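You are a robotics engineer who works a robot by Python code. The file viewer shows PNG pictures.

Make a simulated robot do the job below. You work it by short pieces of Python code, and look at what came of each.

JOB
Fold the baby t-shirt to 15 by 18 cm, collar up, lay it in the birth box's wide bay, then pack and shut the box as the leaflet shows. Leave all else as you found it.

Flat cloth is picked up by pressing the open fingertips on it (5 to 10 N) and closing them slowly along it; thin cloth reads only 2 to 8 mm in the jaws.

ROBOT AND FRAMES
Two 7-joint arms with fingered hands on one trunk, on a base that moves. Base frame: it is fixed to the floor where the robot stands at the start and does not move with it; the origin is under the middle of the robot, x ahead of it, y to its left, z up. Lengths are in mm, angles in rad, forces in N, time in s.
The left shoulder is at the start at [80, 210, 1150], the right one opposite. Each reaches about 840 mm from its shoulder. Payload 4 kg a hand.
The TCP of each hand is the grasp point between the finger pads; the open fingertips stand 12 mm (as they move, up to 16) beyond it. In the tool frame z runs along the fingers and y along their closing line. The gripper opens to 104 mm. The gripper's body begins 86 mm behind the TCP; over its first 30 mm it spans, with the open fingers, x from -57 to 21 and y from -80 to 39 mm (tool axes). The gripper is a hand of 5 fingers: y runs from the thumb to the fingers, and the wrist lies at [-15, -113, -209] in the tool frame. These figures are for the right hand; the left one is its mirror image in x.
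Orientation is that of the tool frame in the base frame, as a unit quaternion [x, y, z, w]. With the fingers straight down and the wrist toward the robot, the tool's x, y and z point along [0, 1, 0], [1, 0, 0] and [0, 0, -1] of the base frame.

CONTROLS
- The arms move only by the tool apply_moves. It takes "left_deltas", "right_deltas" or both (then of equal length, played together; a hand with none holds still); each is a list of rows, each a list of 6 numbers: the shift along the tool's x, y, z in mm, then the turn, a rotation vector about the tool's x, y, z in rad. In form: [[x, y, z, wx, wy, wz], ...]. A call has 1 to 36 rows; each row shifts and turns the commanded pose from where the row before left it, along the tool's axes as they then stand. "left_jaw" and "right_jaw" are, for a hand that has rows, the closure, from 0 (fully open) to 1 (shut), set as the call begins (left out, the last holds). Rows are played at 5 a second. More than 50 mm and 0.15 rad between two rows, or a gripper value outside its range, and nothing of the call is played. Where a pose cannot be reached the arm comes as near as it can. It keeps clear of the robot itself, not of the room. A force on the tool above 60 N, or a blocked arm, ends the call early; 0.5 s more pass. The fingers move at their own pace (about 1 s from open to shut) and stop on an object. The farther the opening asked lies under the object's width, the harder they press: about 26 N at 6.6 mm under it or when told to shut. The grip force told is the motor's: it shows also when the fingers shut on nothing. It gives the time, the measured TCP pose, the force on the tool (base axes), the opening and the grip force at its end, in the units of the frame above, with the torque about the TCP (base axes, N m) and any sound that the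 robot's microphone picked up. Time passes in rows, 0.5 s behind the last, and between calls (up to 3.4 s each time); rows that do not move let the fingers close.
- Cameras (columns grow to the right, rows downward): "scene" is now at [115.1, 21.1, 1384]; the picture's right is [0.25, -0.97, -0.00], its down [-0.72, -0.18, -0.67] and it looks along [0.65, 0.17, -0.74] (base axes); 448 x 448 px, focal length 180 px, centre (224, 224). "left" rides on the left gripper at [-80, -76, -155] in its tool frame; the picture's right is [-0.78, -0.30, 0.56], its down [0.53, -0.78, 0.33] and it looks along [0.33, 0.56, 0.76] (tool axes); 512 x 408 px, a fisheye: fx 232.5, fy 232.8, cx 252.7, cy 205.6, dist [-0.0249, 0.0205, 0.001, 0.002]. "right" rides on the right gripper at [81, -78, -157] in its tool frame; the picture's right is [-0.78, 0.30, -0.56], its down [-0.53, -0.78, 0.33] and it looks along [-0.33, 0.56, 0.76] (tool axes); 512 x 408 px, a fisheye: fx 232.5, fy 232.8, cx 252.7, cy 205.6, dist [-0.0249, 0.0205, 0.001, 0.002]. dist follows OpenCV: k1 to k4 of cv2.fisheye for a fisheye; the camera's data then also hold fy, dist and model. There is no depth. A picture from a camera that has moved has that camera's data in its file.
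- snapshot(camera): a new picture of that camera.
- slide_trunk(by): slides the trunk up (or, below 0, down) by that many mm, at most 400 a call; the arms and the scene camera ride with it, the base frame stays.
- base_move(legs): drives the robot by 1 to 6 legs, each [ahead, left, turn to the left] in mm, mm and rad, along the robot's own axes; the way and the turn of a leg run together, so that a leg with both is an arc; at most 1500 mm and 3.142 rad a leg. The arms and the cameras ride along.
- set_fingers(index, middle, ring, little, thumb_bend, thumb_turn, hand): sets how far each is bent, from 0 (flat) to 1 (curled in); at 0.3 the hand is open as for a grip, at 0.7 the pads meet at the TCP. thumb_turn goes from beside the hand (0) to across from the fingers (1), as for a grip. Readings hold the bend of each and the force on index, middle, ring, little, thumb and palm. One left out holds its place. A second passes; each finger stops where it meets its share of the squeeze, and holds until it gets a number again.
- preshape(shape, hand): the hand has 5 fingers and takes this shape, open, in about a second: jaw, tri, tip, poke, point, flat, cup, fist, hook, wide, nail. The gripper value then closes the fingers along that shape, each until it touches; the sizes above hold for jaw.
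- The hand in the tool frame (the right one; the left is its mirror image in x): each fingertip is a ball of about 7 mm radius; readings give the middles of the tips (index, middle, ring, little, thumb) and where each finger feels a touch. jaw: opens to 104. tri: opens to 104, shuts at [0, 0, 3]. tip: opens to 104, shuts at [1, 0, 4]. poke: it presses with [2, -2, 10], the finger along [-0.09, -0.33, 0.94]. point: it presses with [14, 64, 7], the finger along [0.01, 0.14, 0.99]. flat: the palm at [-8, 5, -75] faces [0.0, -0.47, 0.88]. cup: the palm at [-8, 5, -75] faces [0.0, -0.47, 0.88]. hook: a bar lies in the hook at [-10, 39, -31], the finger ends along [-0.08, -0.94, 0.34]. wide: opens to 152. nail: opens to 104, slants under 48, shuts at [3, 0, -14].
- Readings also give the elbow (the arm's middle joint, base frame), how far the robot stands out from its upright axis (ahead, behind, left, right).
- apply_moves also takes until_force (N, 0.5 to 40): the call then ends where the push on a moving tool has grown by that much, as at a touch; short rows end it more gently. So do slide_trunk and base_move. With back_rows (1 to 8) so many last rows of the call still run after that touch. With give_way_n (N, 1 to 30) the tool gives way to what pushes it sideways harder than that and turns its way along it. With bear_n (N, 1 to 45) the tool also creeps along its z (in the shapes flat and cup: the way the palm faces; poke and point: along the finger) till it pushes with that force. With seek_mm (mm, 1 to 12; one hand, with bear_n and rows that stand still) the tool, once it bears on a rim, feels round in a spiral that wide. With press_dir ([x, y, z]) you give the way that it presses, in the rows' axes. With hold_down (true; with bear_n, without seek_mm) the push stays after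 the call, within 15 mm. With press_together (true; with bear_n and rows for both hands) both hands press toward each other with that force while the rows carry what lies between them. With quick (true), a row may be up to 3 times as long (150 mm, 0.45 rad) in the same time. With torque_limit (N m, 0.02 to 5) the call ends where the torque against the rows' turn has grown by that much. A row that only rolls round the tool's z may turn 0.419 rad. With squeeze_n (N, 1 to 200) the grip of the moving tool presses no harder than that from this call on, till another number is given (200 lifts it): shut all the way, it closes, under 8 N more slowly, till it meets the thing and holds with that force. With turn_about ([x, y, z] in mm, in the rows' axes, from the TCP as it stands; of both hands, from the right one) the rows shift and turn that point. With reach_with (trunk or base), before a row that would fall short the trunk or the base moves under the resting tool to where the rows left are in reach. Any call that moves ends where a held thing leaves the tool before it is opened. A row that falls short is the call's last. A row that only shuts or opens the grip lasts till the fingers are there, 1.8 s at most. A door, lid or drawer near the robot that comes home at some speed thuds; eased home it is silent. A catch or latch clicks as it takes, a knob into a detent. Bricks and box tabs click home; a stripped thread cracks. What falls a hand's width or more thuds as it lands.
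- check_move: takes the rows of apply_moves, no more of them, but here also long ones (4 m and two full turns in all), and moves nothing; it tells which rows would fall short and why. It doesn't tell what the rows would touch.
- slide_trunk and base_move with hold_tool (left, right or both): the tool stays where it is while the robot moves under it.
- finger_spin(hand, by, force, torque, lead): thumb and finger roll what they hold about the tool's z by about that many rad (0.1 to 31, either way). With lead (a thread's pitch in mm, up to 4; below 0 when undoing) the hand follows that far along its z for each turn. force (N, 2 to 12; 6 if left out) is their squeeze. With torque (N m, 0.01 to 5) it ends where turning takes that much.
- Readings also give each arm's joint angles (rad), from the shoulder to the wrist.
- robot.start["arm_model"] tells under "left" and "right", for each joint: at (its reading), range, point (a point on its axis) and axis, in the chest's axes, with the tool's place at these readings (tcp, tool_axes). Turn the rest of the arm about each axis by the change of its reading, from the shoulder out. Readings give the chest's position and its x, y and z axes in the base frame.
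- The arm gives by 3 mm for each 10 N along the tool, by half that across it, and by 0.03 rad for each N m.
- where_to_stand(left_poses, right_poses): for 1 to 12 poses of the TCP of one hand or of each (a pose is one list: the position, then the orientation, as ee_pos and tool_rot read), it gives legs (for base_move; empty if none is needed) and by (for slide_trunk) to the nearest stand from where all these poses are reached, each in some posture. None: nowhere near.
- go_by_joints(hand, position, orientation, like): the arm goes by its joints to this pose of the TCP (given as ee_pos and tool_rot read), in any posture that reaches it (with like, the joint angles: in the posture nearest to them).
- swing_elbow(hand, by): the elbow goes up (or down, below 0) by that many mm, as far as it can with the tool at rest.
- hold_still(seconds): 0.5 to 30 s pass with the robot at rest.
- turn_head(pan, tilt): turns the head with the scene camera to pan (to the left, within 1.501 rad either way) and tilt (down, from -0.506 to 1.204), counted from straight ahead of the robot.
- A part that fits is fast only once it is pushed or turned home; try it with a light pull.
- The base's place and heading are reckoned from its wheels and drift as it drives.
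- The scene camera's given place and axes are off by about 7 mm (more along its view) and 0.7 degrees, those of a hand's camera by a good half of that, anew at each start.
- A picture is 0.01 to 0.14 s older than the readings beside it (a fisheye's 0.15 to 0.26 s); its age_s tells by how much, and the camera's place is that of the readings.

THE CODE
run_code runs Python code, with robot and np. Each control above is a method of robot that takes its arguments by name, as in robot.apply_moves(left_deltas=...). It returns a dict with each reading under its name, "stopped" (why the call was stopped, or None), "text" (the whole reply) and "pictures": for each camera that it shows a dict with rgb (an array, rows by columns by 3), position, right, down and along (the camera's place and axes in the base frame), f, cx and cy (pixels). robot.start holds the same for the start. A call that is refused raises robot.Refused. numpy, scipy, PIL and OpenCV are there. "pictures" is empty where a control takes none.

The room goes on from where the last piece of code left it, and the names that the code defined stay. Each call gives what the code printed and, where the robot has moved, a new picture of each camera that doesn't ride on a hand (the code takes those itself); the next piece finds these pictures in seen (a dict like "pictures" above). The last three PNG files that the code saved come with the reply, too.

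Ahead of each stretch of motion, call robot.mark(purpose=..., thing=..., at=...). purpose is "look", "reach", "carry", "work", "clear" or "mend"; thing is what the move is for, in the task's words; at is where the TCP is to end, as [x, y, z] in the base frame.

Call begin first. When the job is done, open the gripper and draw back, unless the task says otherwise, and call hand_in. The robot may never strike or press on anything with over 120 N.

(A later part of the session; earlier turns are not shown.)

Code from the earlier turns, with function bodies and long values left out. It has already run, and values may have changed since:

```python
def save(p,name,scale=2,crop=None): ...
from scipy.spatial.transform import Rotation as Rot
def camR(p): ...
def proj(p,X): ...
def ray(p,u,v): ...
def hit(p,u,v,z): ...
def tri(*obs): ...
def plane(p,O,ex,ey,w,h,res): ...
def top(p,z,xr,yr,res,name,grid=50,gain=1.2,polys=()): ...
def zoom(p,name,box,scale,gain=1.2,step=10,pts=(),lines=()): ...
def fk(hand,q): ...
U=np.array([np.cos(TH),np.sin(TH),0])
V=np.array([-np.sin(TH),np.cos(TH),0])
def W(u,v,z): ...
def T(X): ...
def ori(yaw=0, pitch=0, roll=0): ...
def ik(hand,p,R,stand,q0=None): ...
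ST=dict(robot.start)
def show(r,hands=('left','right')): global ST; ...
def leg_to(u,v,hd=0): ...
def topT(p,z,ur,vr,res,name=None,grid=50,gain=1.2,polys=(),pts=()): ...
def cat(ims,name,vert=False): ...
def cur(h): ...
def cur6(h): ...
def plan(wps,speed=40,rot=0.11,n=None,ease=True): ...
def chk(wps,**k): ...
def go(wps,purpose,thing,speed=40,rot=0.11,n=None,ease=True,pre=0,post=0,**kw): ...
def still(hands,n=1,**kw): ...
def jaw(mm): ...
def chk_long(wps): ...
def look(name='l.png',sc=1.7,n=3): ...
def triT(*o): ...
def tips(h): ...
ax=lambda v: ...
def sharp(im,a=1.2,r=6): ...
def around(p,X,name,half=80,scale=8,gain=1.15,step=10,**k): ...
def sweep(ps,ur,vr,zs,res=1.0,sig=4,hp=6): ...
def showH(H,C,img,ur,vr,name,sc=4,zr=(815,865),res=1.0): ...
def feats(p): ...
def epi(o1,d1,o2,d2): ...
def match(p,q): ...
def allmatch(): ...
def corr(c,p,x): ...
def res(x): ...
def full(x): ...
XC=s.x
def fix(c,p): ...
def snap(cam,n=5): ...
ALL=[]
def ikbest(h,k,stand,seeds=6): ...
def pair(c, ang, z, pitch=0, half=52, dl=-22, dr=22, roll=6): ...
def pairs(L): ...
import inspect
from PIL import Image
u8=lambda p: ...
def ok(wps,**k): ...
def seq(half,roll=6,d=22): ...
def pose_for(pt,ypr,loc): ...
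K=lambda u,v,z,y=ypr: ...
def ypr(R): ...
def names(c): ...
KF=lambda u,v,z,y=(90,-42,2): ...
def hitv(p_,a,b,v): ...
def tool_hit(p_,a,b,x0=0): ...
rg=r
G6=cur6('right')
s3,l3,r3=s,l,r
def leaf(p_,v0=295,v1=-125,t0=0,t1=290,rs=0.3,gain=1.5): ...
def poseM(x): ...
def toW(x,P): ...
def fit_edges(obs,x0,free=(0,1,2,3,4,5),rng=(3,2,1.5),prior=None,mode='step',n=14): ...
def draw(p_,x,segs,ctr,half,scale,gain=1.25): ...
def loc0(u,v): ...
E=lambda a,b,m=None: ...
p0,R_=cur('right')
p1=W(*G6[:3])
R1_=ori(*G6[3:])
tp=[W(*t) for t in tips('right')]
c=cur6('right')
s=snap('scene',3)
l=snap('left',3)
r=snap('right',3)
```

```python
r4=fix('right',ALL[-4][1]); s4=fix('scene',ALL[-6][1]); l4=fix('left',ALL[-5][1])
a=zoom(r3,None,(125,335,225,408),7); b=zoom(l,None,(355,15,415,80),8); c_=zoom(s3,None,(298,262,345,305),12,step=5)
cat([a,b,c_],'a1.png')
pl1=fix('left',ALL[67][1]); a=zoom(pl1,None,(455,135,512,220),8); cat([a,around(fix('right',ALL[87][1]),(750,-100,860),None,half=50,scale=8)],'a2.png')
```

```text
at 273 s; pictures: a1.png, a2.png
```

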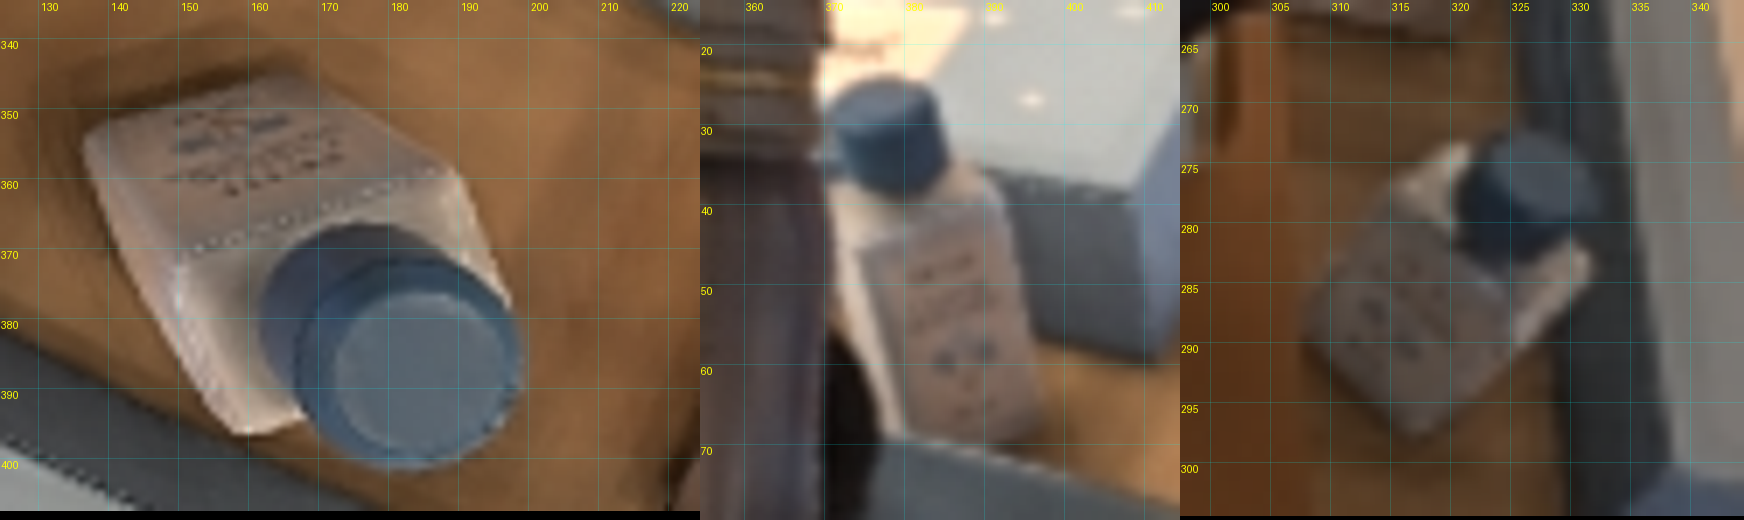

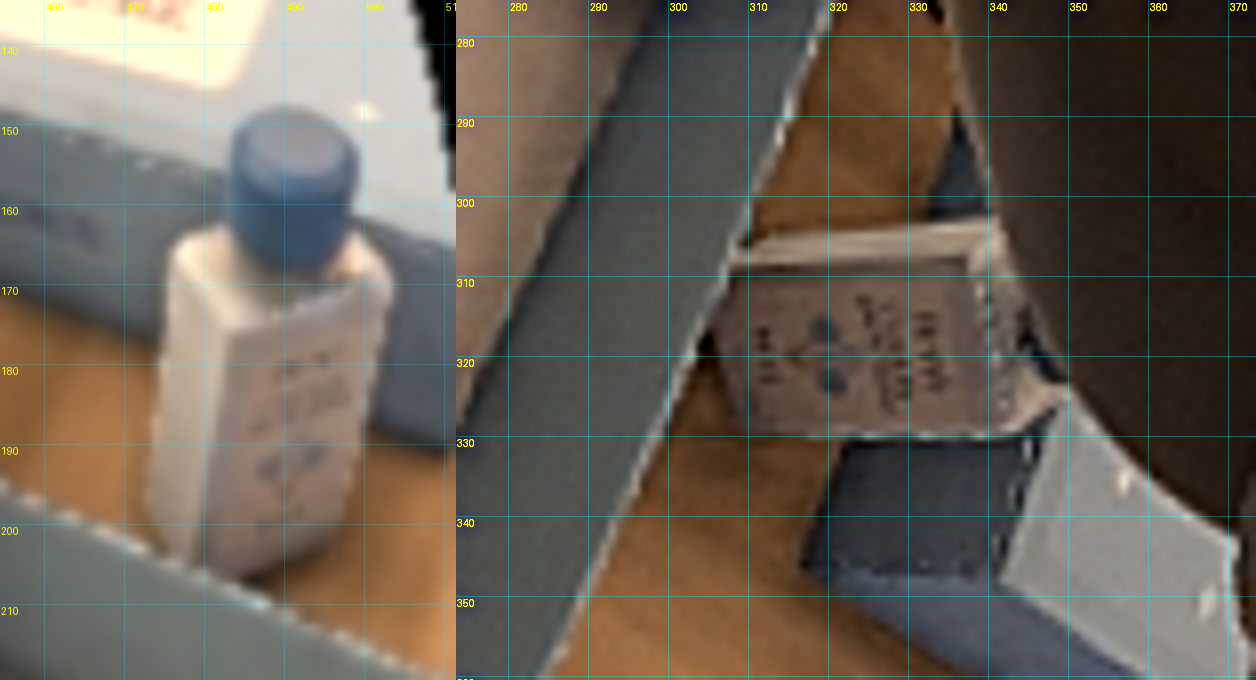

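```python
print('cap top',triT((r3,184,387.5),(l,377,28),(s3,327.8,276.3)))
print('shoulder front-left',triT((r3,189,359.5),(l,373.5,44.5),(s3,316,277.5)))
print('shoulder front-right',triT((r3,150,372.5),(l,391.5,40),(s3,325,288)))
print('foot FL',T(hit(r3,166,345,820)).round(1),T(hit(s3,307.5,289,820)).round(1),'foot FR',T(hit(r3,137,353.5,820)).round(1),T(hit(s3,317,298,820)).round(1))
ims=[topT(r3,z,(700,800),(-150,-50),0.2,gain=1.5,grid=10) for z in (820,897,922)]; cat(ims,'a1.png')
topT(s3,875,(560,1120),(-440,-40),0.6,'a2.png',gain=1.5,grid=20)
```

```text
cap top (array([ 756. , -101.3,  928.7]), [1.8, 0.3, 0.8])
shoulder front-left (array([759.4, -77.5, 902.9]), [1.1, 0.6, 0.7])
shoulder front-right (array([ 733.6, -105.7,  899.4]), [1.3, 0.3, 0.4])
foot FL [758.4 -76.8 820. ] [757.7 -80.4 820. ] foot FR [ 733.3 -106.   820. ] [ 734.2 -110.   820. ]
at 273 s; pictures: a1.png, a2.png
```

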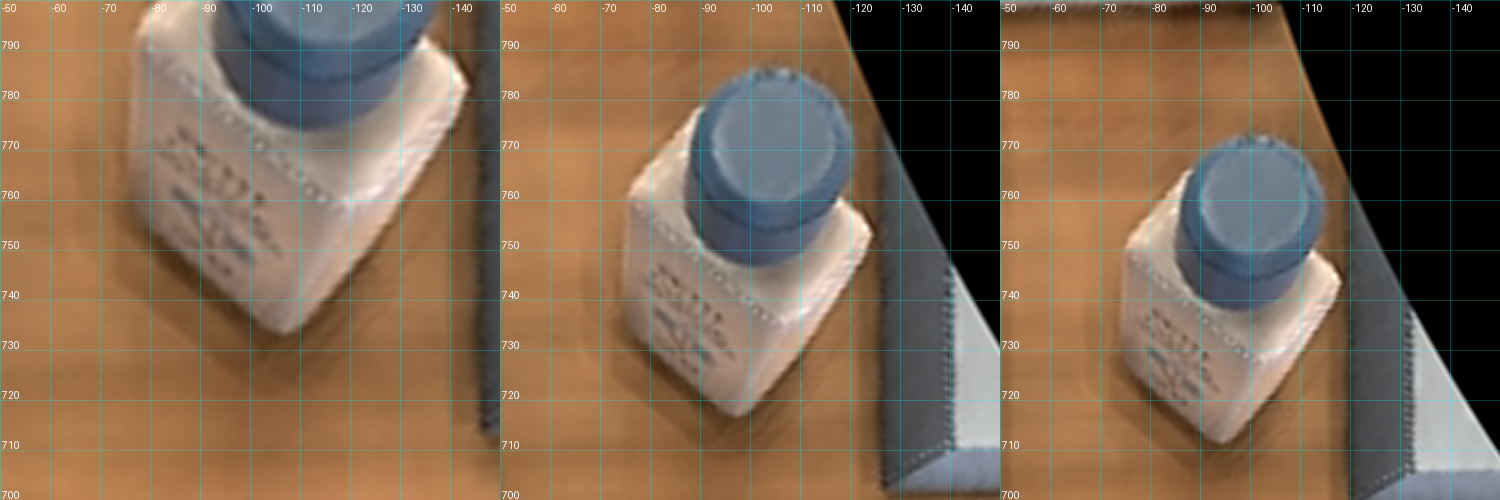

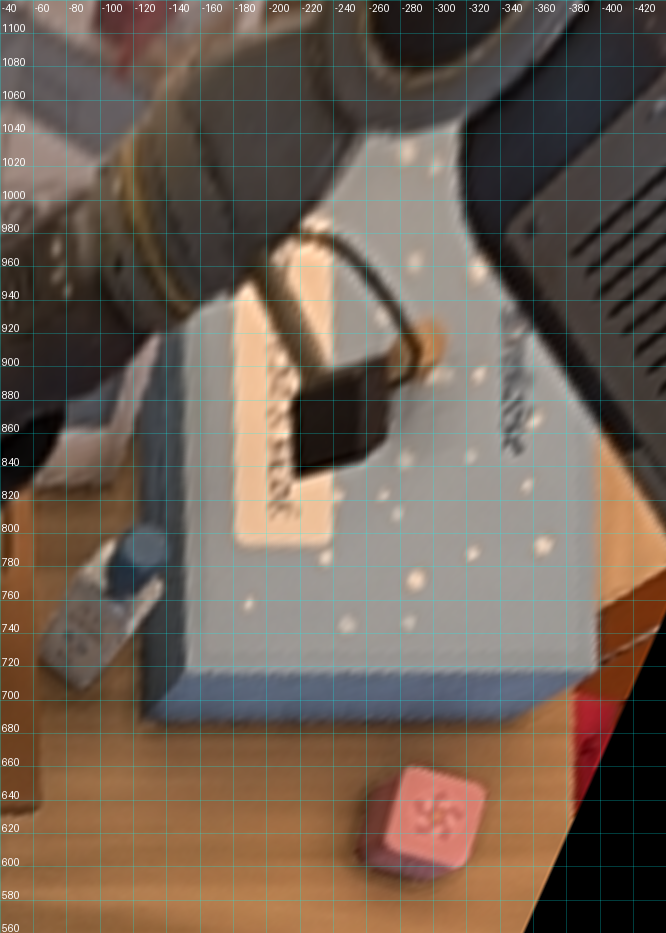

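```python
c=cur6('right')
robot.mark(purpose='clear',thing='insert',at=W(*c[:3]).round(1).tolist())
still(('right',),1,right_jaw=jaw(21))
wp={'right':[[c[0],c[1],865,*c[3:]],[728,22,915,90,0,-5],[712,0,955,75,0,-18]]}
if ok(wp,speed=25): go(wp,'clear','insert',speed=25)
robot.mark(purpose='reach',thing='bottle',at=W(751,-97,882).round(1).tolist())
show(robot.preshape(shape='tri',hand='right'),hands=['right']); print(ST['right_fingertips'],ST['right_bend'])
s=snap('scene',5);l=snap('left',5); r=snap('right',5)
s5,l5,r5=s,l,r
Image.fromarray(np.hstack([u8(l),u8(r)])).resize((1536,612),Image.LANCZOS).save('lr.png')
cat([topT(p_,839.5,(580,850),(-60,120),0.35,gain=1.5,grid=20) for p_ in (s,l,r)],'a2.png')
```

```text
t 274.6 stopped: None base [292.2, 160.4, 0.199] chest z 1198.0
  right uvz [734.2  28.8 835.7] F [0.0, 0.6, -0.5] gap 21.7 grip 0.0 ff [0.0, 0.0, 0.0, 0.0, 0.1, 0.0] elb [ 565. -308. 1053.]
  # right joints allow a turn about the tool's z of: [2.443, -2.443]
8 rows: ok
t 277.3 stopped: None base [292.2, 160.4, 0.199] chest z 1197.8
  right uvz [712.    1.5 955.8] F [-0.9, 0.6, -0.6] gap 21.1 grip 0.1 ff [0.0, 0.1, 0.0, 0.1, 0.0, 0.0] elb [ 508. -361. 1094.]
  # right joints allow a turn about the tool's z of: [1.745, -3.491]
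    right ypr [ 75.    0.2 -18.2] q [ 1.12  1.22 -1.57  2.21  1.16 -1.07 -0.32]
t 278.2 stopped: None base [292.2, 160.4, 0.199] chest z 1197.8
  right uvz [712.2   1.2 955.6] F [0.2, -0.5, -0.2] gap 103.3 grip 0.1 ff [0.0, 0.0, 0.0, 0.0, 0.1, 0.1] elb [ 508. -361. 1094.]
[[8.6, 58.0, 3.1], [-8.9, 59.0, 4.7], [-24.9, -7.8, -50.9], [-35.5, -8.4, -58.5], [0.1, -58.4, 1.8]] [0.31, 0.3, 0.93, 0.93, 0.33, 0.97]
at 278 s; pictures: scene, lr.png, a2.png
```

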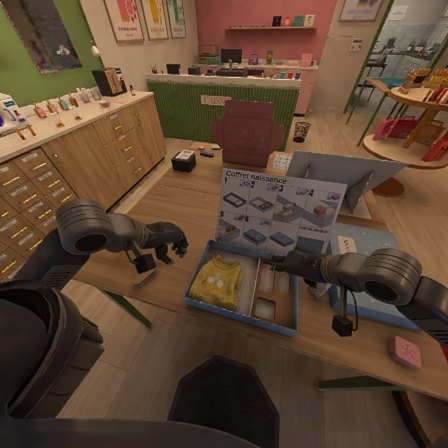

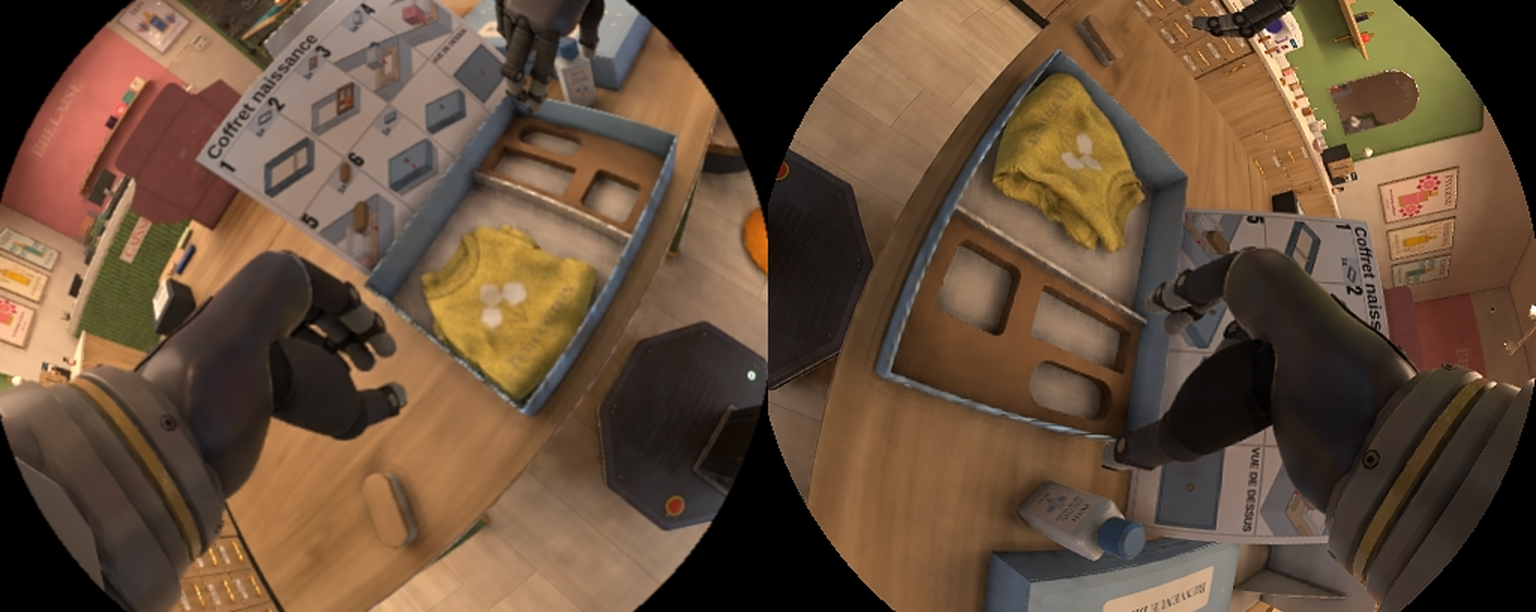

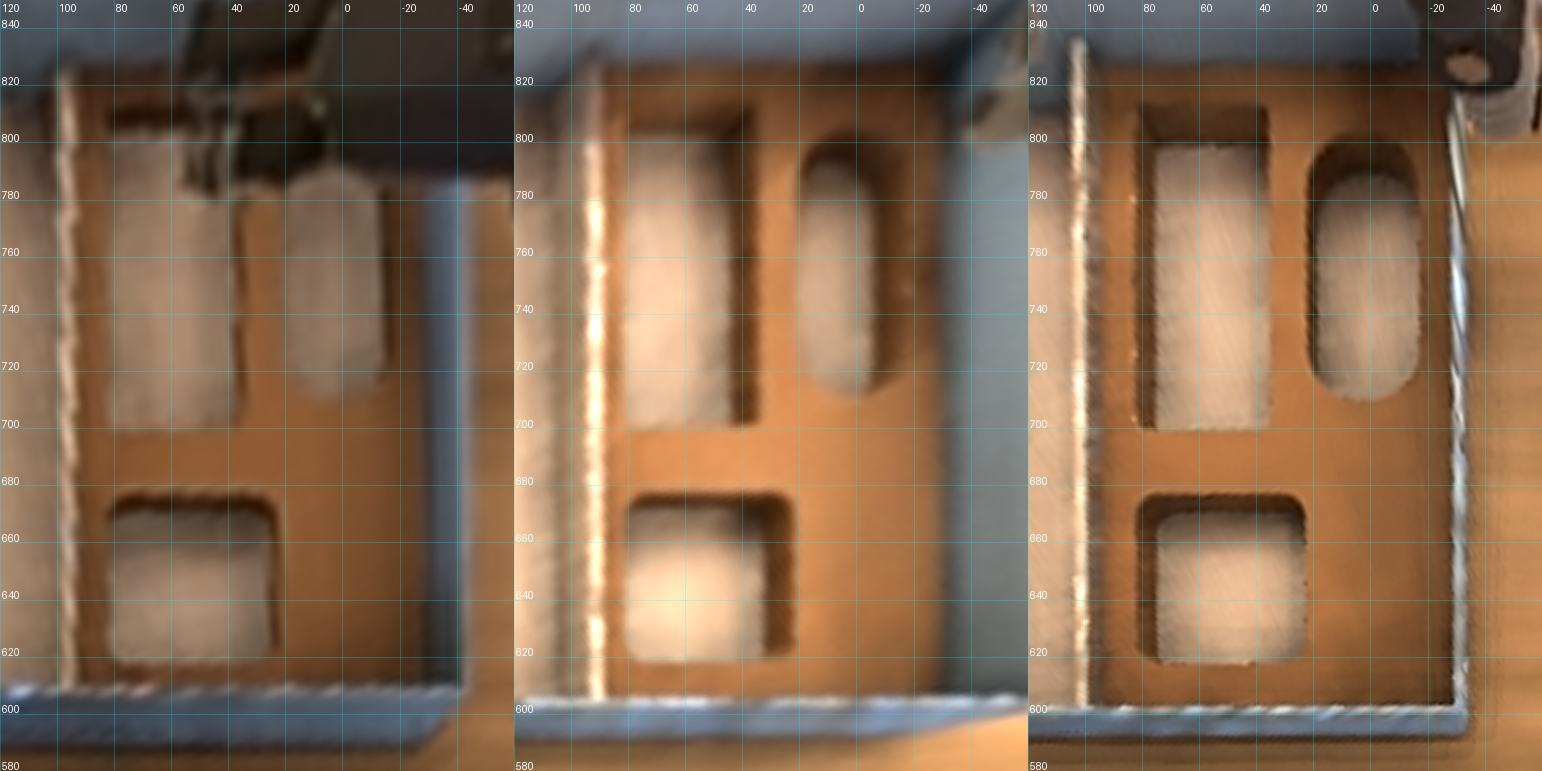

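```python
print('cap top',triT((r5,238,362.5),(r3,184,387.5),(s3,327.8,276.3)))
def botsegs(w=21,t=14,h=82): # model: X = -normal (back), Y = width, z up from the table
    return dict(FL=((-t,w,8),(-t,w,h-8)),FR=((-t,-w,8),(-t,-w,h-8)),BL=((t,w,8),(t,w,h-8)),BR=((t,-w,8),(t,-w,h-8)),foot=((-t,-w+5,0),(-t,w-5,0)),top=((-t,-w+5,h),(-t,w-5,h)))
B=botsegs(); xb=(756,-101.5,819,-42,0,0)
circ=lambda z,rr=13:[(rr*np.cos(a),rr*np.sin(a),z) for a in np.linspace(0,2*np.pi,17)]
ims=[around(p_,(756,-101,875),None,half=hf,scale=sc,gain=1.4,step=0,lines=[toW(xb,list(sg)) for sg in B.values()]+[toW(xb,circ(107))]) for p_,hf,sc in ((r5,55,6),(r3,50,6),(l4,35,8))]
cat(ims,'a1.png')
st=(316,107,1.3,1198)
for k in ([725,-73,916,48,0,-45],[751,-97,881,48,0,-45],[751,-97,960,48,0,-45],[748,59,900,90,0,3],[761,59,847,90,0,3]):
    q=ik('right',W(*k[:3]),ori(*k[3:]),st,ST['right_joint angles']); R_=ori(*k[3:]); print(k,round(q[1],1),round(q[2],2),q[0].round(2),T(q[3]).round(),'cam',T(W(*k[:3])+R_@[81,-78,-157]).round())
```

```text
cap top (array([ 758.6, -104.4,  922.6]), [2.9, 4.2, 0.7])
[725, -73, 916, 48, 0, -45] 0.0 0.22 [ 1.25  1.04 -2.15  2.34 -0.12 -1.26  0.3 ] [ 472. -356. 1056.] cam [548. -18. 970.]
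[751, -97, 881, 48, 0, -45] 0.0 0.36 [ 1.33  1.06 -2.19  2.2  -0.15 -1.05  0.31] [ 451. -364. 1061.] cam [574. -42. 935.]
[751, -97, 960, 48, 0, -45] 0.0 0.21 [ 1.27  1.14 -1.88  2.36  0.18 -1.22  0.16] [ 468. -368. 1079.] cam [ 574.  -42. 1014.]
[748, 59, 900, 90, 0, 3] 0.0 0.8 [ 0.73  1.15 -1.49  1.6   1.62 -1.21 -0.76] [ 594. -293. 1073.] cam [ 675.  -19. 1061.]
[761, 59, 847, 90, 0, 3] 0.0 0.81 [ 0.7   1.01 -1.48  1.48  1.52 -1.19 -0.88] [ 583. -275. 1037.] cam [ 688.  -19. 1008.]
at 278 s; pictures: a1.png
```

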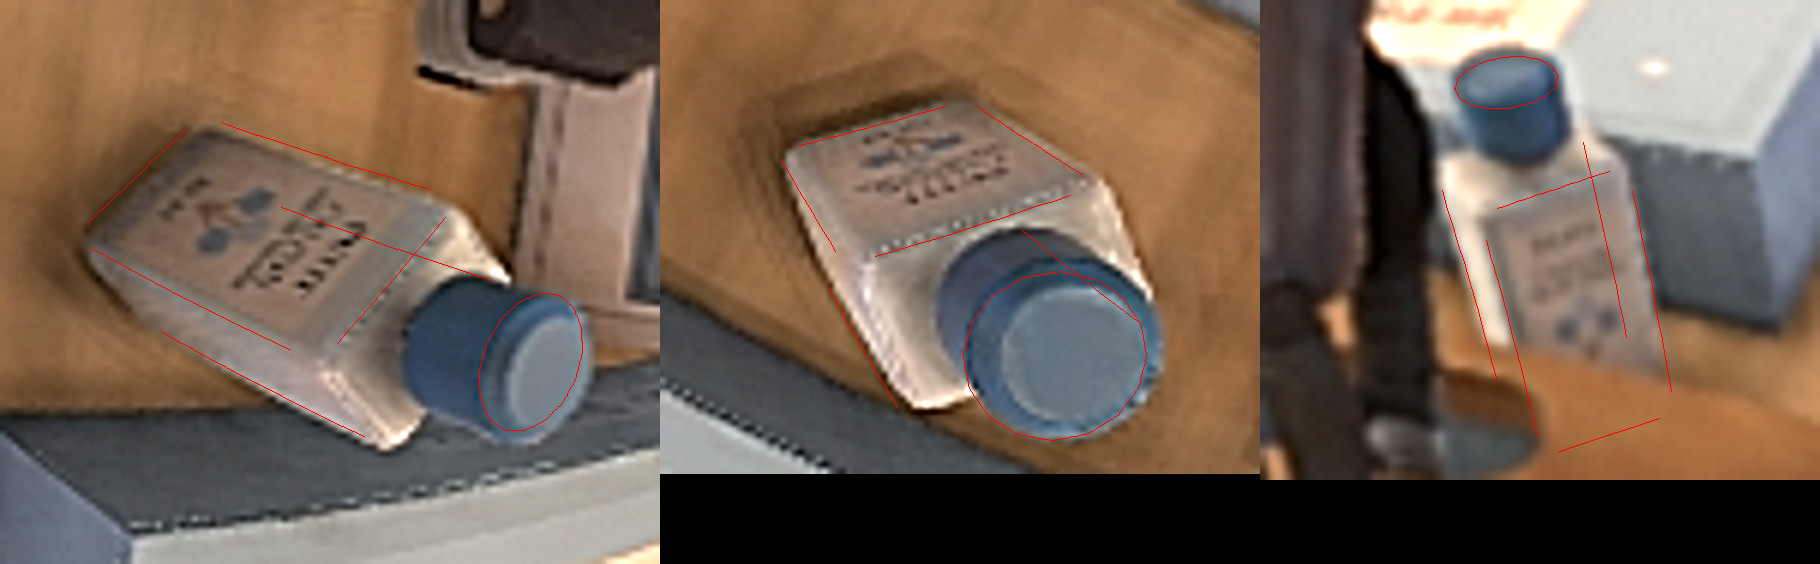

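```python
robot.mark(purpose='reach',thing='bottle',at=W(751,-97,880).round(1).tolist())
show(robot.set_fingers(index=.46,middle=.46,ring=.28,little=.28,thumb_bend=.46,hand='right'),hands=['right']); print(ST['right_fingertips'])
nB=np.array([np.cos(np.radians(138)),np.sin(np.radians(138))]); cB=np.array([756.5,-102])
gp=cB+7.5*nB; pre=gp+32*nB
wp={'right':[[712,-45,950,58,0,-35],[*pre,912,48,0,-45]]}
if ok(wp,speed=25): go(wp,'reach','bottle',speed=25,squeeze_n=8,post=1)
print(tips('right'),ST['right_fingertips'])
l=snap('left',3); r=snap('right',3)
xb=(756.5,-102,819,-42,0,0); tp=[W(*t) for t in tips('right')]
cat([around(p_,(756,-101,875),None,half=hf,scale=sc,gain=1.4,step=0,lines=[toW(xb,list(sg)) for sg in B.values()]+[toW(xb,circ(108))],pts=tp) for p_,hf,sc in ((r,90,4.5),(l,45,8))],'a1.png')
```

```text
t 279.5 stopped: None base [292.2, 160.4, 0.199] chest z 1197.8
  right uvz [712.2   1.2 955.6] F [-0.4, 0.4, -0.3] gap 78.4 grip 0.0 ff [0.0, 0.1, 0.0, 0.0, 0.0, 0.0] elb [ 508. -361. 1094.]
[[6.5, 53.9, 3.5], [-11.7, 39.2, 3.6], [-26.3, 2.3, -29.7], [-38.3, -0.7, -38.6], [3.4, -40.2, 2.9]]
8 rows: ok
t 281.8 stopped: None base [292.2, 160.4, 0.199] chest z 1197.8
  right uvz [725.9 -77.4 913. ] F [-0.1, 0.2, 0.4] gap 65.3 grip 0.2 ff [0.0, 0.0, 0.1, 0.0, 0.0, 0.0] elb [ 435. -344. 1026.]
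  # right joints allow a turn about the tool's z of: [4.014, -4.363]
    right ypr [ 48.2   0.  -45.2] q [ 1.38  0.92 -2.16  2.34 -0.15 -1.22  0.14]
[[ 752.523  -47.359  904.756]
 [ 760.096  -55.355  918.8  ]
 [ 751.521  -62.467  942.261]
 [ 742.307  -69.804  958.862]
 [ 698.866 -107.105  908.514]] [[6.0, 40.1, 5.7], [-11.7, 39.2, 3.6], [-27.2, 28.2, -14.1], [-37.6, 16.6, -27.2], [3.4, -40.2, 2.9]]
at 282 s; pictures: scene, a1.png
```

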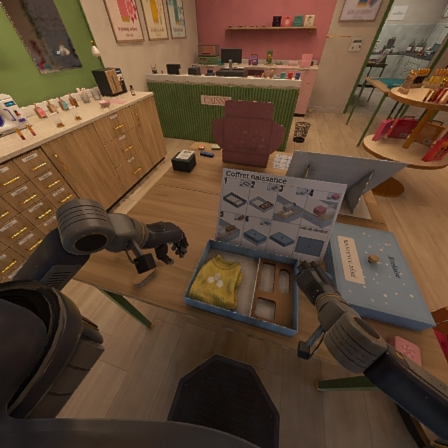

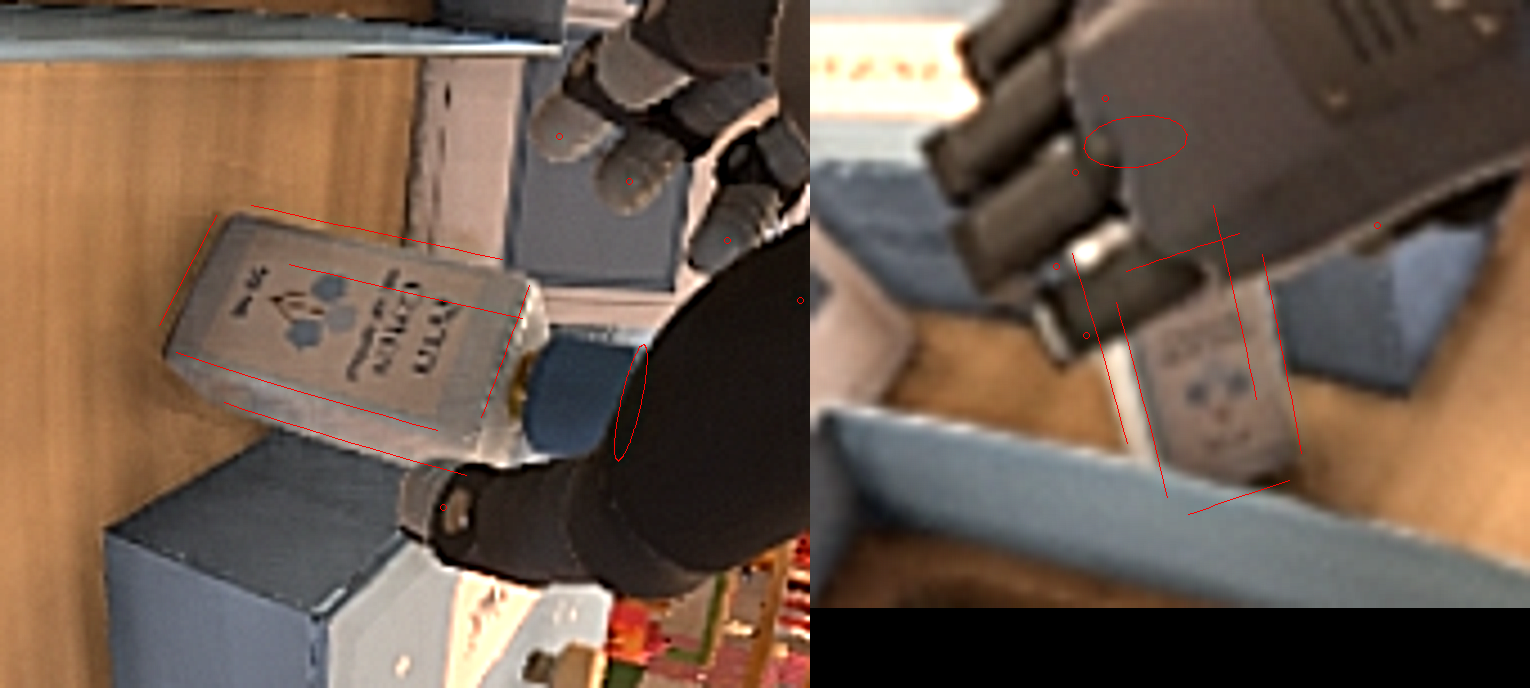

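```python
show(robot.hold_still(seconds=0.5),hands=['right']); print(ST['right_fingertips'],ST['right_bend'])
```

```text
t 282.3 stopped: None base [292.1, 160.4, 0.199] chest z 1197.8
  right uvz [725.9 -77.3 913.2] F [-0.4, 0.2, -0.8] gap 64.8 grip 0.0 ff [0.1, 0.0, 0.0, 0.0, 0.0, 0.0] elb [ 435. -344. 1026.]
[[6.0, 40.1, 5.7], [-11.7, 39.2, 3.6], [-26.9, 30.0, -12.1], [-39.0, 17.4, -25.4], [3.4, -40.2, 2.9]] [0.44, 0.46, 0.58, 0.71, 0.47, 0.98]
at 282 s; pictures: scene
```

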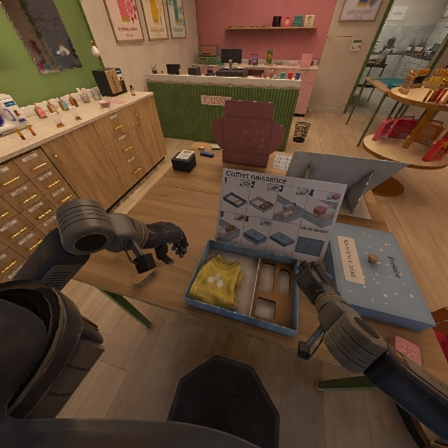

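```python
show(robot.set_fingers(ring=.25,little=.25,hand='right'),hands=['right']); print(ST['right_fingertips'],ST['right_bend'])
```

```text
t 283.6 stopped: None base [292.2, 160.4, 0.199] chest z 1197.8
  right uvz [725.9 -77.4 913.2] F [-0.9, -0.4, -0.8] gap 64.9 grip 0.2 ff [0.0, 0.0, 0.1, 0.0, 0.0, 0.1] elb [ 435. -344. 1026.]
[[6.0, 40.1, 5.7], [-11.7, 39.2, 3.6], [-26.7, 36.9, -8.2], [-39.1, 24.6, -21.0], [3.4, -40.2, 2.9]] [0.44, 0.46, 0.5, 0.62, 0.46, 0.98]
at 284 s; pictures: scene
```

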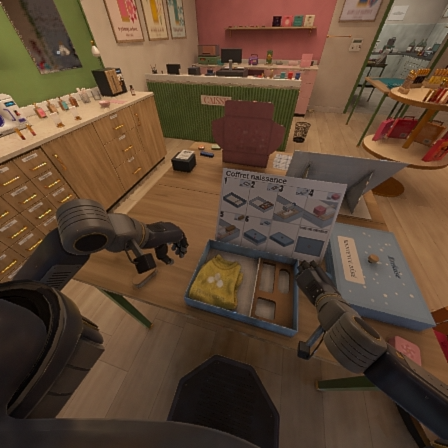

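```python
wp={'right':[[*(cB+10*nB),881.5,48,0,-45]]}
go(wp,'reach','bottle',speed=10,until_force=3)
def inB(t): 
    d=np.array(t[:2])-cB; return np.array([t[2]-819,d@nB,d@np.array([np.cos(np.radians(48)),np.sin(np.radians(48))])]).round(1)
print('a,n,w',[inB(t).tolist() for t in tips('right')],ST['right_bend'])
r=snap('right',3); tp=[W(*t) for t in tips('right')]
around(r,(756,-101,875),'a1.png',half=100,scale=4.5,gain=1.4,step=0,lines=[toW(xb,list(sg)) for sg in B.values()]+[toW(xb,circ(108))],pts=tp)
```

```text
t 285.9 stopped: None base [292.2, 160.4, 0.199] chest z 1197.8
  right uvz [749.7 -94.7 881.8] F [-0.5, -0.2, 0.7] gap 64.9 grip 0.1 ff [0.0, 0.0, 0.0, 0.1, 0.1, 0.0] elb [ 428. -352. 1031.]
  # right joints allow a turn about the tool's z of: [3.665, -4.363]
    right ypr [ 48.   -0.2 -44.7] q [ 1.42  0.95 -2.17  2.22 -0.14 -1.06  0.17]
a,n,w [[54.4, 10.2, 41.0], [68.4, -0.9, 40.1], [82.8, -8.1, 48.1], [103.9, -5.1, 34.8], [58.5, 10.4, -39.3]] [0.44, 0.46, 0.39, 0.53, 0.46, 0.98]
at 286 s; pictures: scene, a1.png
```

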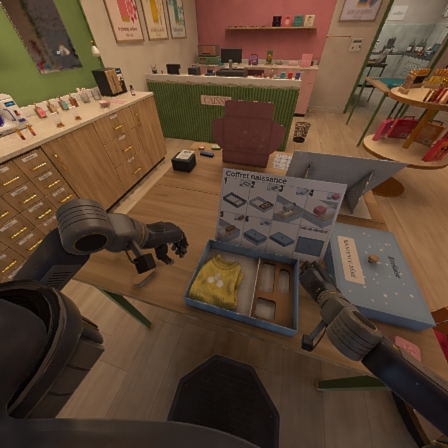

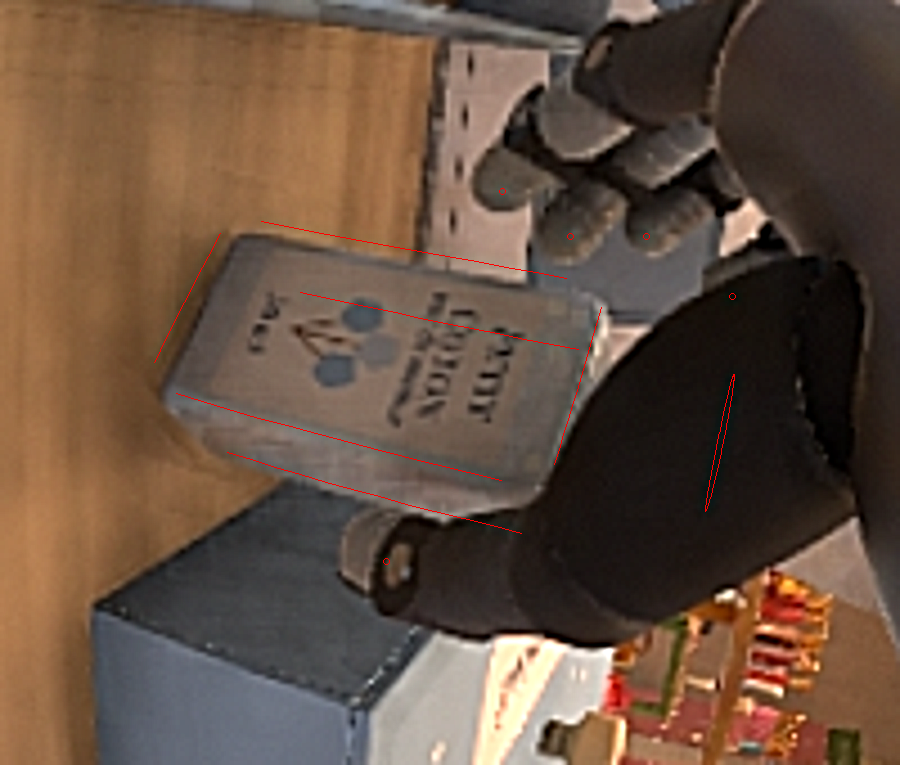

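```python
c=cur6('right')
go({'right':[[*(c[:2]-6.5*nB),c[2]-0.5,48,0,-45]]},'reach','bottle',speed=6)
show(robot.set_fingers(index=.7,middle=.7,thumb_bend=.7,hand='right'),hands=['right'])
print('a,n,w',[inB(t).tolist() for t in tips('right')],ST['right_bend'])
```

```text
t 287.0 stopped: None base [292.2, 160.4, 0.199] chest z 1197.8
  right uvz [753.5 -99.1 881.7] F [0.9, -0.9, -0.5] gap 64.9 grip 0.0 ff [0.0, 0.0, 0.1, 0.0, 0.0, 0.0] elb [ 424. -356. 1036.]
  # right joints allow a turn about the tool's z of: [3.491, -4.363]
    right ypr [ 48.    0.2 -45. ] q [ 1.42  0.96 -2.16  2.2  -0.13 -1.03  0.17]
t 288.3 stopped: None base [292.1, 160.4, 0.199] chest z 1196.9
  right uvz [753.  -98.5 880.9] F [-0.3, -0.6, 0.8] gap 40.7 grip 4.5 ff [2.4, 2.1, 0.0, 0.1, 5.0, 0.0] elb [ 424. -356. 1036.]
a,n,w [[50.1, 6.9, 35.2], [65.1, -10.4, 34.6], [82.0, -12.7, 58.6], [103.3, -9.9, 33.9], [56.2, 3.9, -20.2]] [0.46, 0.47, 0.32, 0.53, 0.65, 1.0]
at 288 s; pictures: scene
```

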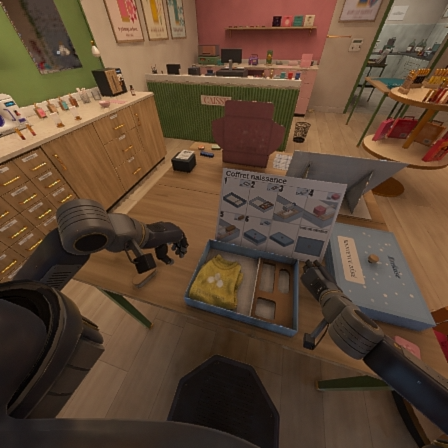

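```python
r=snap('right',3); l=snap('left',3); tp=[W(*t) for t in tips('right')]
print(ST['right_fingertips'])
wB=np.array([np.cos(np.radians(48)),np.sin(np.radians(48))]); xb2=(*(cB+7*wB),819,-42,0,0)
cat([around(p_,(756,-101,875),None,half=hf,scale=sc,gain=1.4,step=0,lines=[toW(xb2,list(sg)) for sg in B.values()]+[toW(xb2,circ(108))],pts=tp) for p_,hf,sc in ((r,100,4.5),(l,45,8))],'a1.png')
```

```text
[[9.8, 34.9, 7.1], [-13.1, 34.4, 8.7], [-26.6, 58.4, -1.6], [-39.7, 33.8, -18.7], [3.2, -20.4, 4.8]]
at 288 s; pictures: a1.png
```

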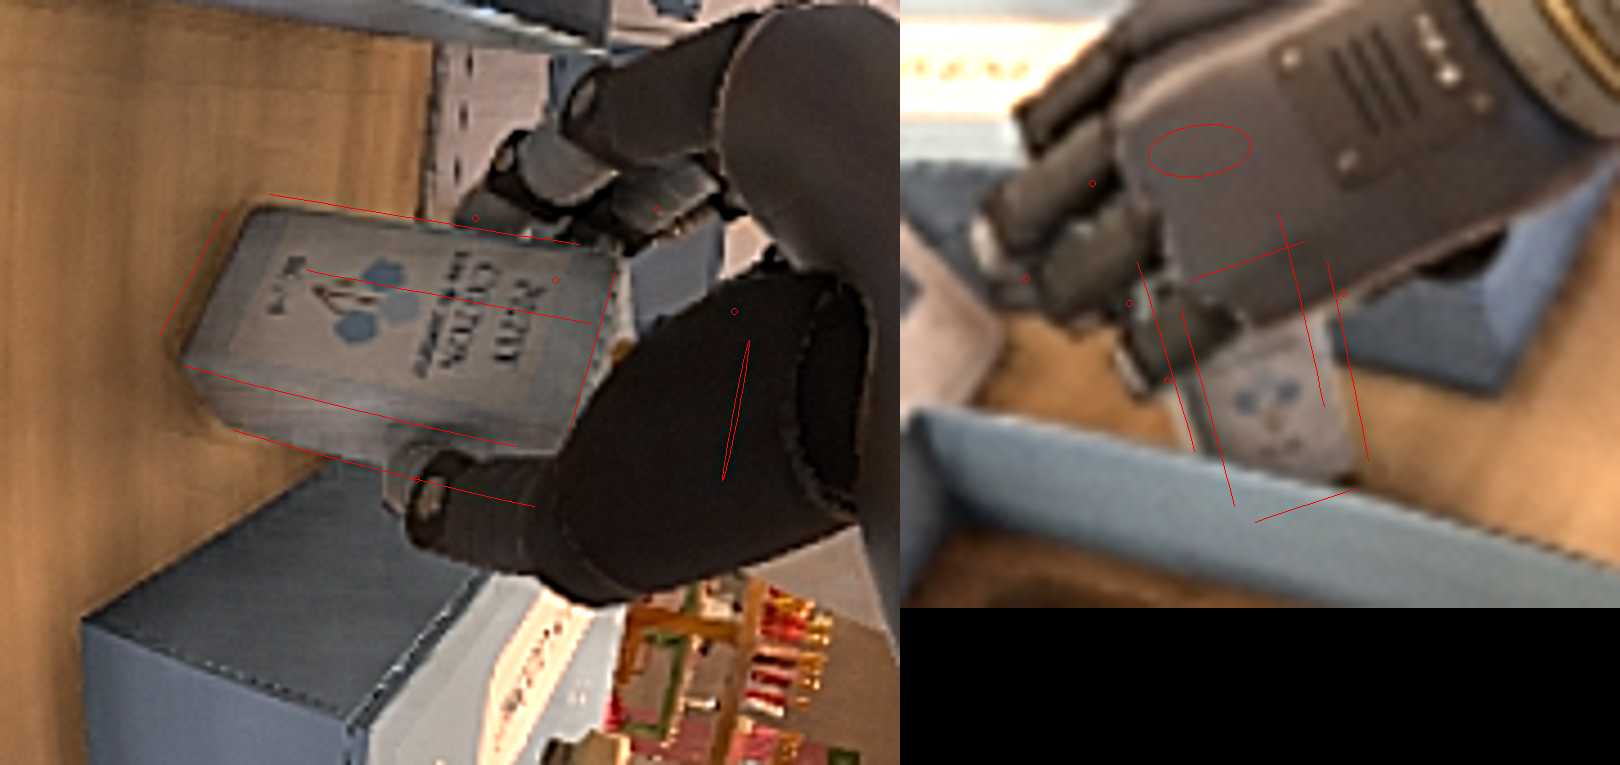

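```python
c=cur6('right')
go({'right':[[c[0]-1,c[1]+1,905,48,0,-45]]},'carry','bottle',speed=12)
print('a,n,w',[inB(t).tolist() for t in tips('right')])
good=ST['right_finger_gap']>36 and ST['right_grasp_force']>3.5
wp={'right':[[750,-88,955,54,0,-40],[748,-15,965,75,0,-18],[748,48,945,88,0,0],[748,52,915,90,0,3]]}
if good and ok(wp,speed=24,rot=.09):
    go(wp,'carry','bottle',speed=24,rot=.09,post=2)
print(ST['right_fingertips'],ST['right_mean force'])
s=snap('scene',3); l=snap('left',5); r=snap('right',5)
cat([around(r,(745,59,880),None,half=120,scale=3.6,gain=1.4),around(l,(745,59,880),None,half=55,scale=7.5,gain=1.4)],'a1.png')
```

```text
t 289.5 stopped: None base [292.2, 160.4, 0.199] chest z 1196.9
  right uvz [751.2 -97.1 904.3] F [-0.2, 0.6, -0.7] gap 40.7 grip 4.9 ff [2.5, 2.2, 0.1, 0.0, 4.9, 0.0] elb [ 436. -355. 1040.]
  # right joints allow a turn about the tool's z of: [3.491, -4.363]
    right ypr [ 47.9  -0.2 -45.2] q [ 1.38  0.99 -2.09  2.26 -0.05 -1.1   0.14]
a,n,w [[73.8, 8.2, 36.4], [88.3, -8.2, 34.5], [105.4, -10.4, 59.9], [126.5, -7.5, 34.0], [80.1, 7.3, -18.9]]
16 rows: ok
t 293.7 stopped: None base [292.2, 160.4, 0.199] chest z 1197.0
  right uvz [751.6  51.6 917.8] F [0.9, -0.2, -1.6] gap 40.8 grip 4.5 ff [2.5, 2.2, 0.0, 0.0, 4.7, 0.0] elb [ 604. -311. 1125.]
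  # right joints allow a turn about the tool's z of: [3.316, -2.443]
    right ypr [90.1  0.   3.1] q [ 0.75  1.32 -1.59  1.62  1.79 -1.1  -0.76]
[[8.8, 36.3, 7.3], [-13.1, 34.4, 8.7], [-26.8, 59.7, -1.8], [-39.7, 33.8, -18.7], [4.0, -18.3, 5.3]] [-0.02, 0.04, -1.32]
at 294 s; pictures: scene, a1.png
```

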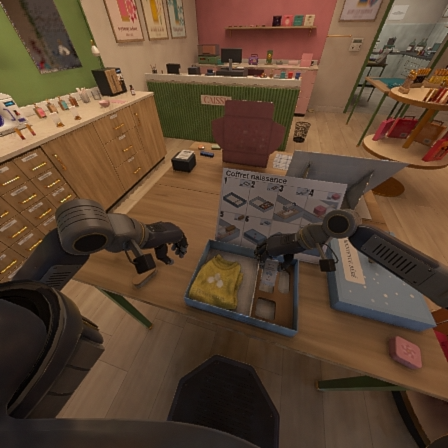

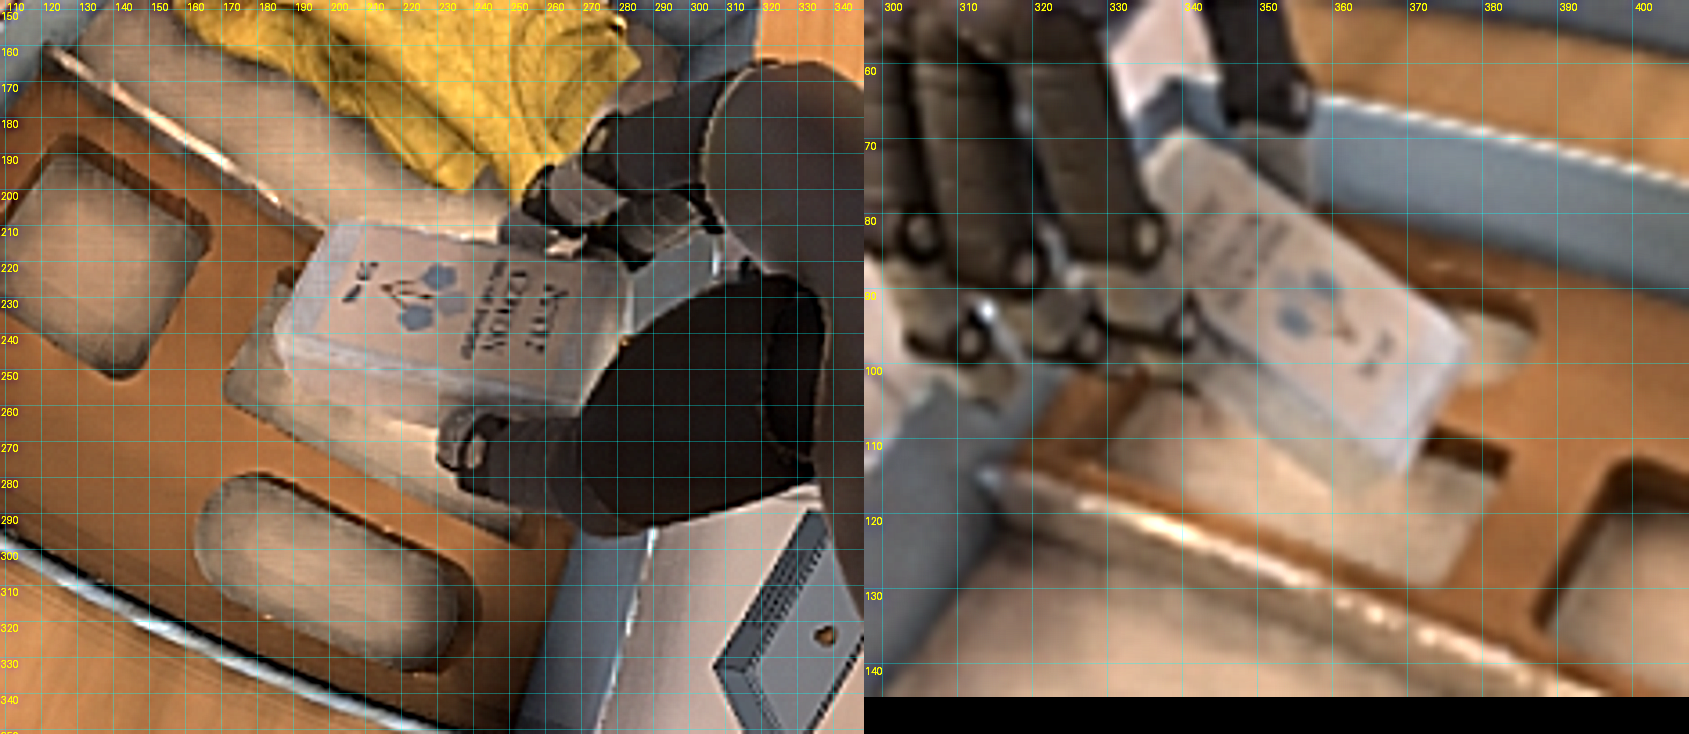

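```python
print('flowers',triT((l,354.7,94.5),(r,230,225)),triT((l,358.7,89),(r,224.5,235.5)))
print('foot front',triT((l,369.5,113.5),(r,201,209.5)),triT((l,377,97),(r,185,240)))
# predicted pose from the grasp
Rtab=np.c_[U,V,[0,0,1]]
def held(x_obj,tcp_then,tcp_now):
    R0_,t0=poseM(x_obj); Ra=Rtab.T@ori(*tcp_then[3:]); Rb=Rtab.T@ori(*tcp_now[3:]); D=Rb@Ra.T
    return np.r_[np.array(tcp_now[:3])+D@(t0-np.array(tcp_then[:3])),Rot.from_matrix(D@R0_).as_euler('ZYX',degrees=True)]
xp=held((*(cB+8.5*wB-1*nB),819,-42,0,0),[753,-98.5,880.9,48,0.2,-45],cur6('right')); print(xp.round(1))
def boxl(x,w=21,t=14,h=82):
    P=[(-t,-w,0),(-t,w,0),(-t,w,h),(-t,-w,h),(-t,-w,0),(t,-w,0),(t,w,0),(-t,w,0)]
    return [toW(x,P),toW(x,[(t,w,0),(t,w,h),(-t,w,h)]),toW(x,[(t,-w,0),(t,-w,h),(-t,-w,h)]),toW(x,circ(108))]
pocketB=[W(699.5,35.5,839.5),W(699.5,82.5,839.5),W(813,82.5,839.5),W(813,35.5,839.5),W(699.5,35.5,839.5)]
cat([around(p_,(745,59,880),None,half=hf,scale=sc,gain=1.4,step=0,lines=boxl(xp)+[pocketB]) for p_,hf,sc in ((r,110,4),(l,55,7.5))],'a1.png')
```

```text
flowers (array([727.8,  69. , 907.1]), [0.4, 0.7]) (array([726.3,  56.7, 908.8]), [0.3, 0.6])
foot front (array([701.4,  79.7, 883.2]), [0.2, 0.4]) (array([702.1,  44.2, 887. ]), [0.7, 1.3])
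[709.4  59.6 872.    0.1  48.1  -0.1]
at 294 s; pictures: a1.png
```

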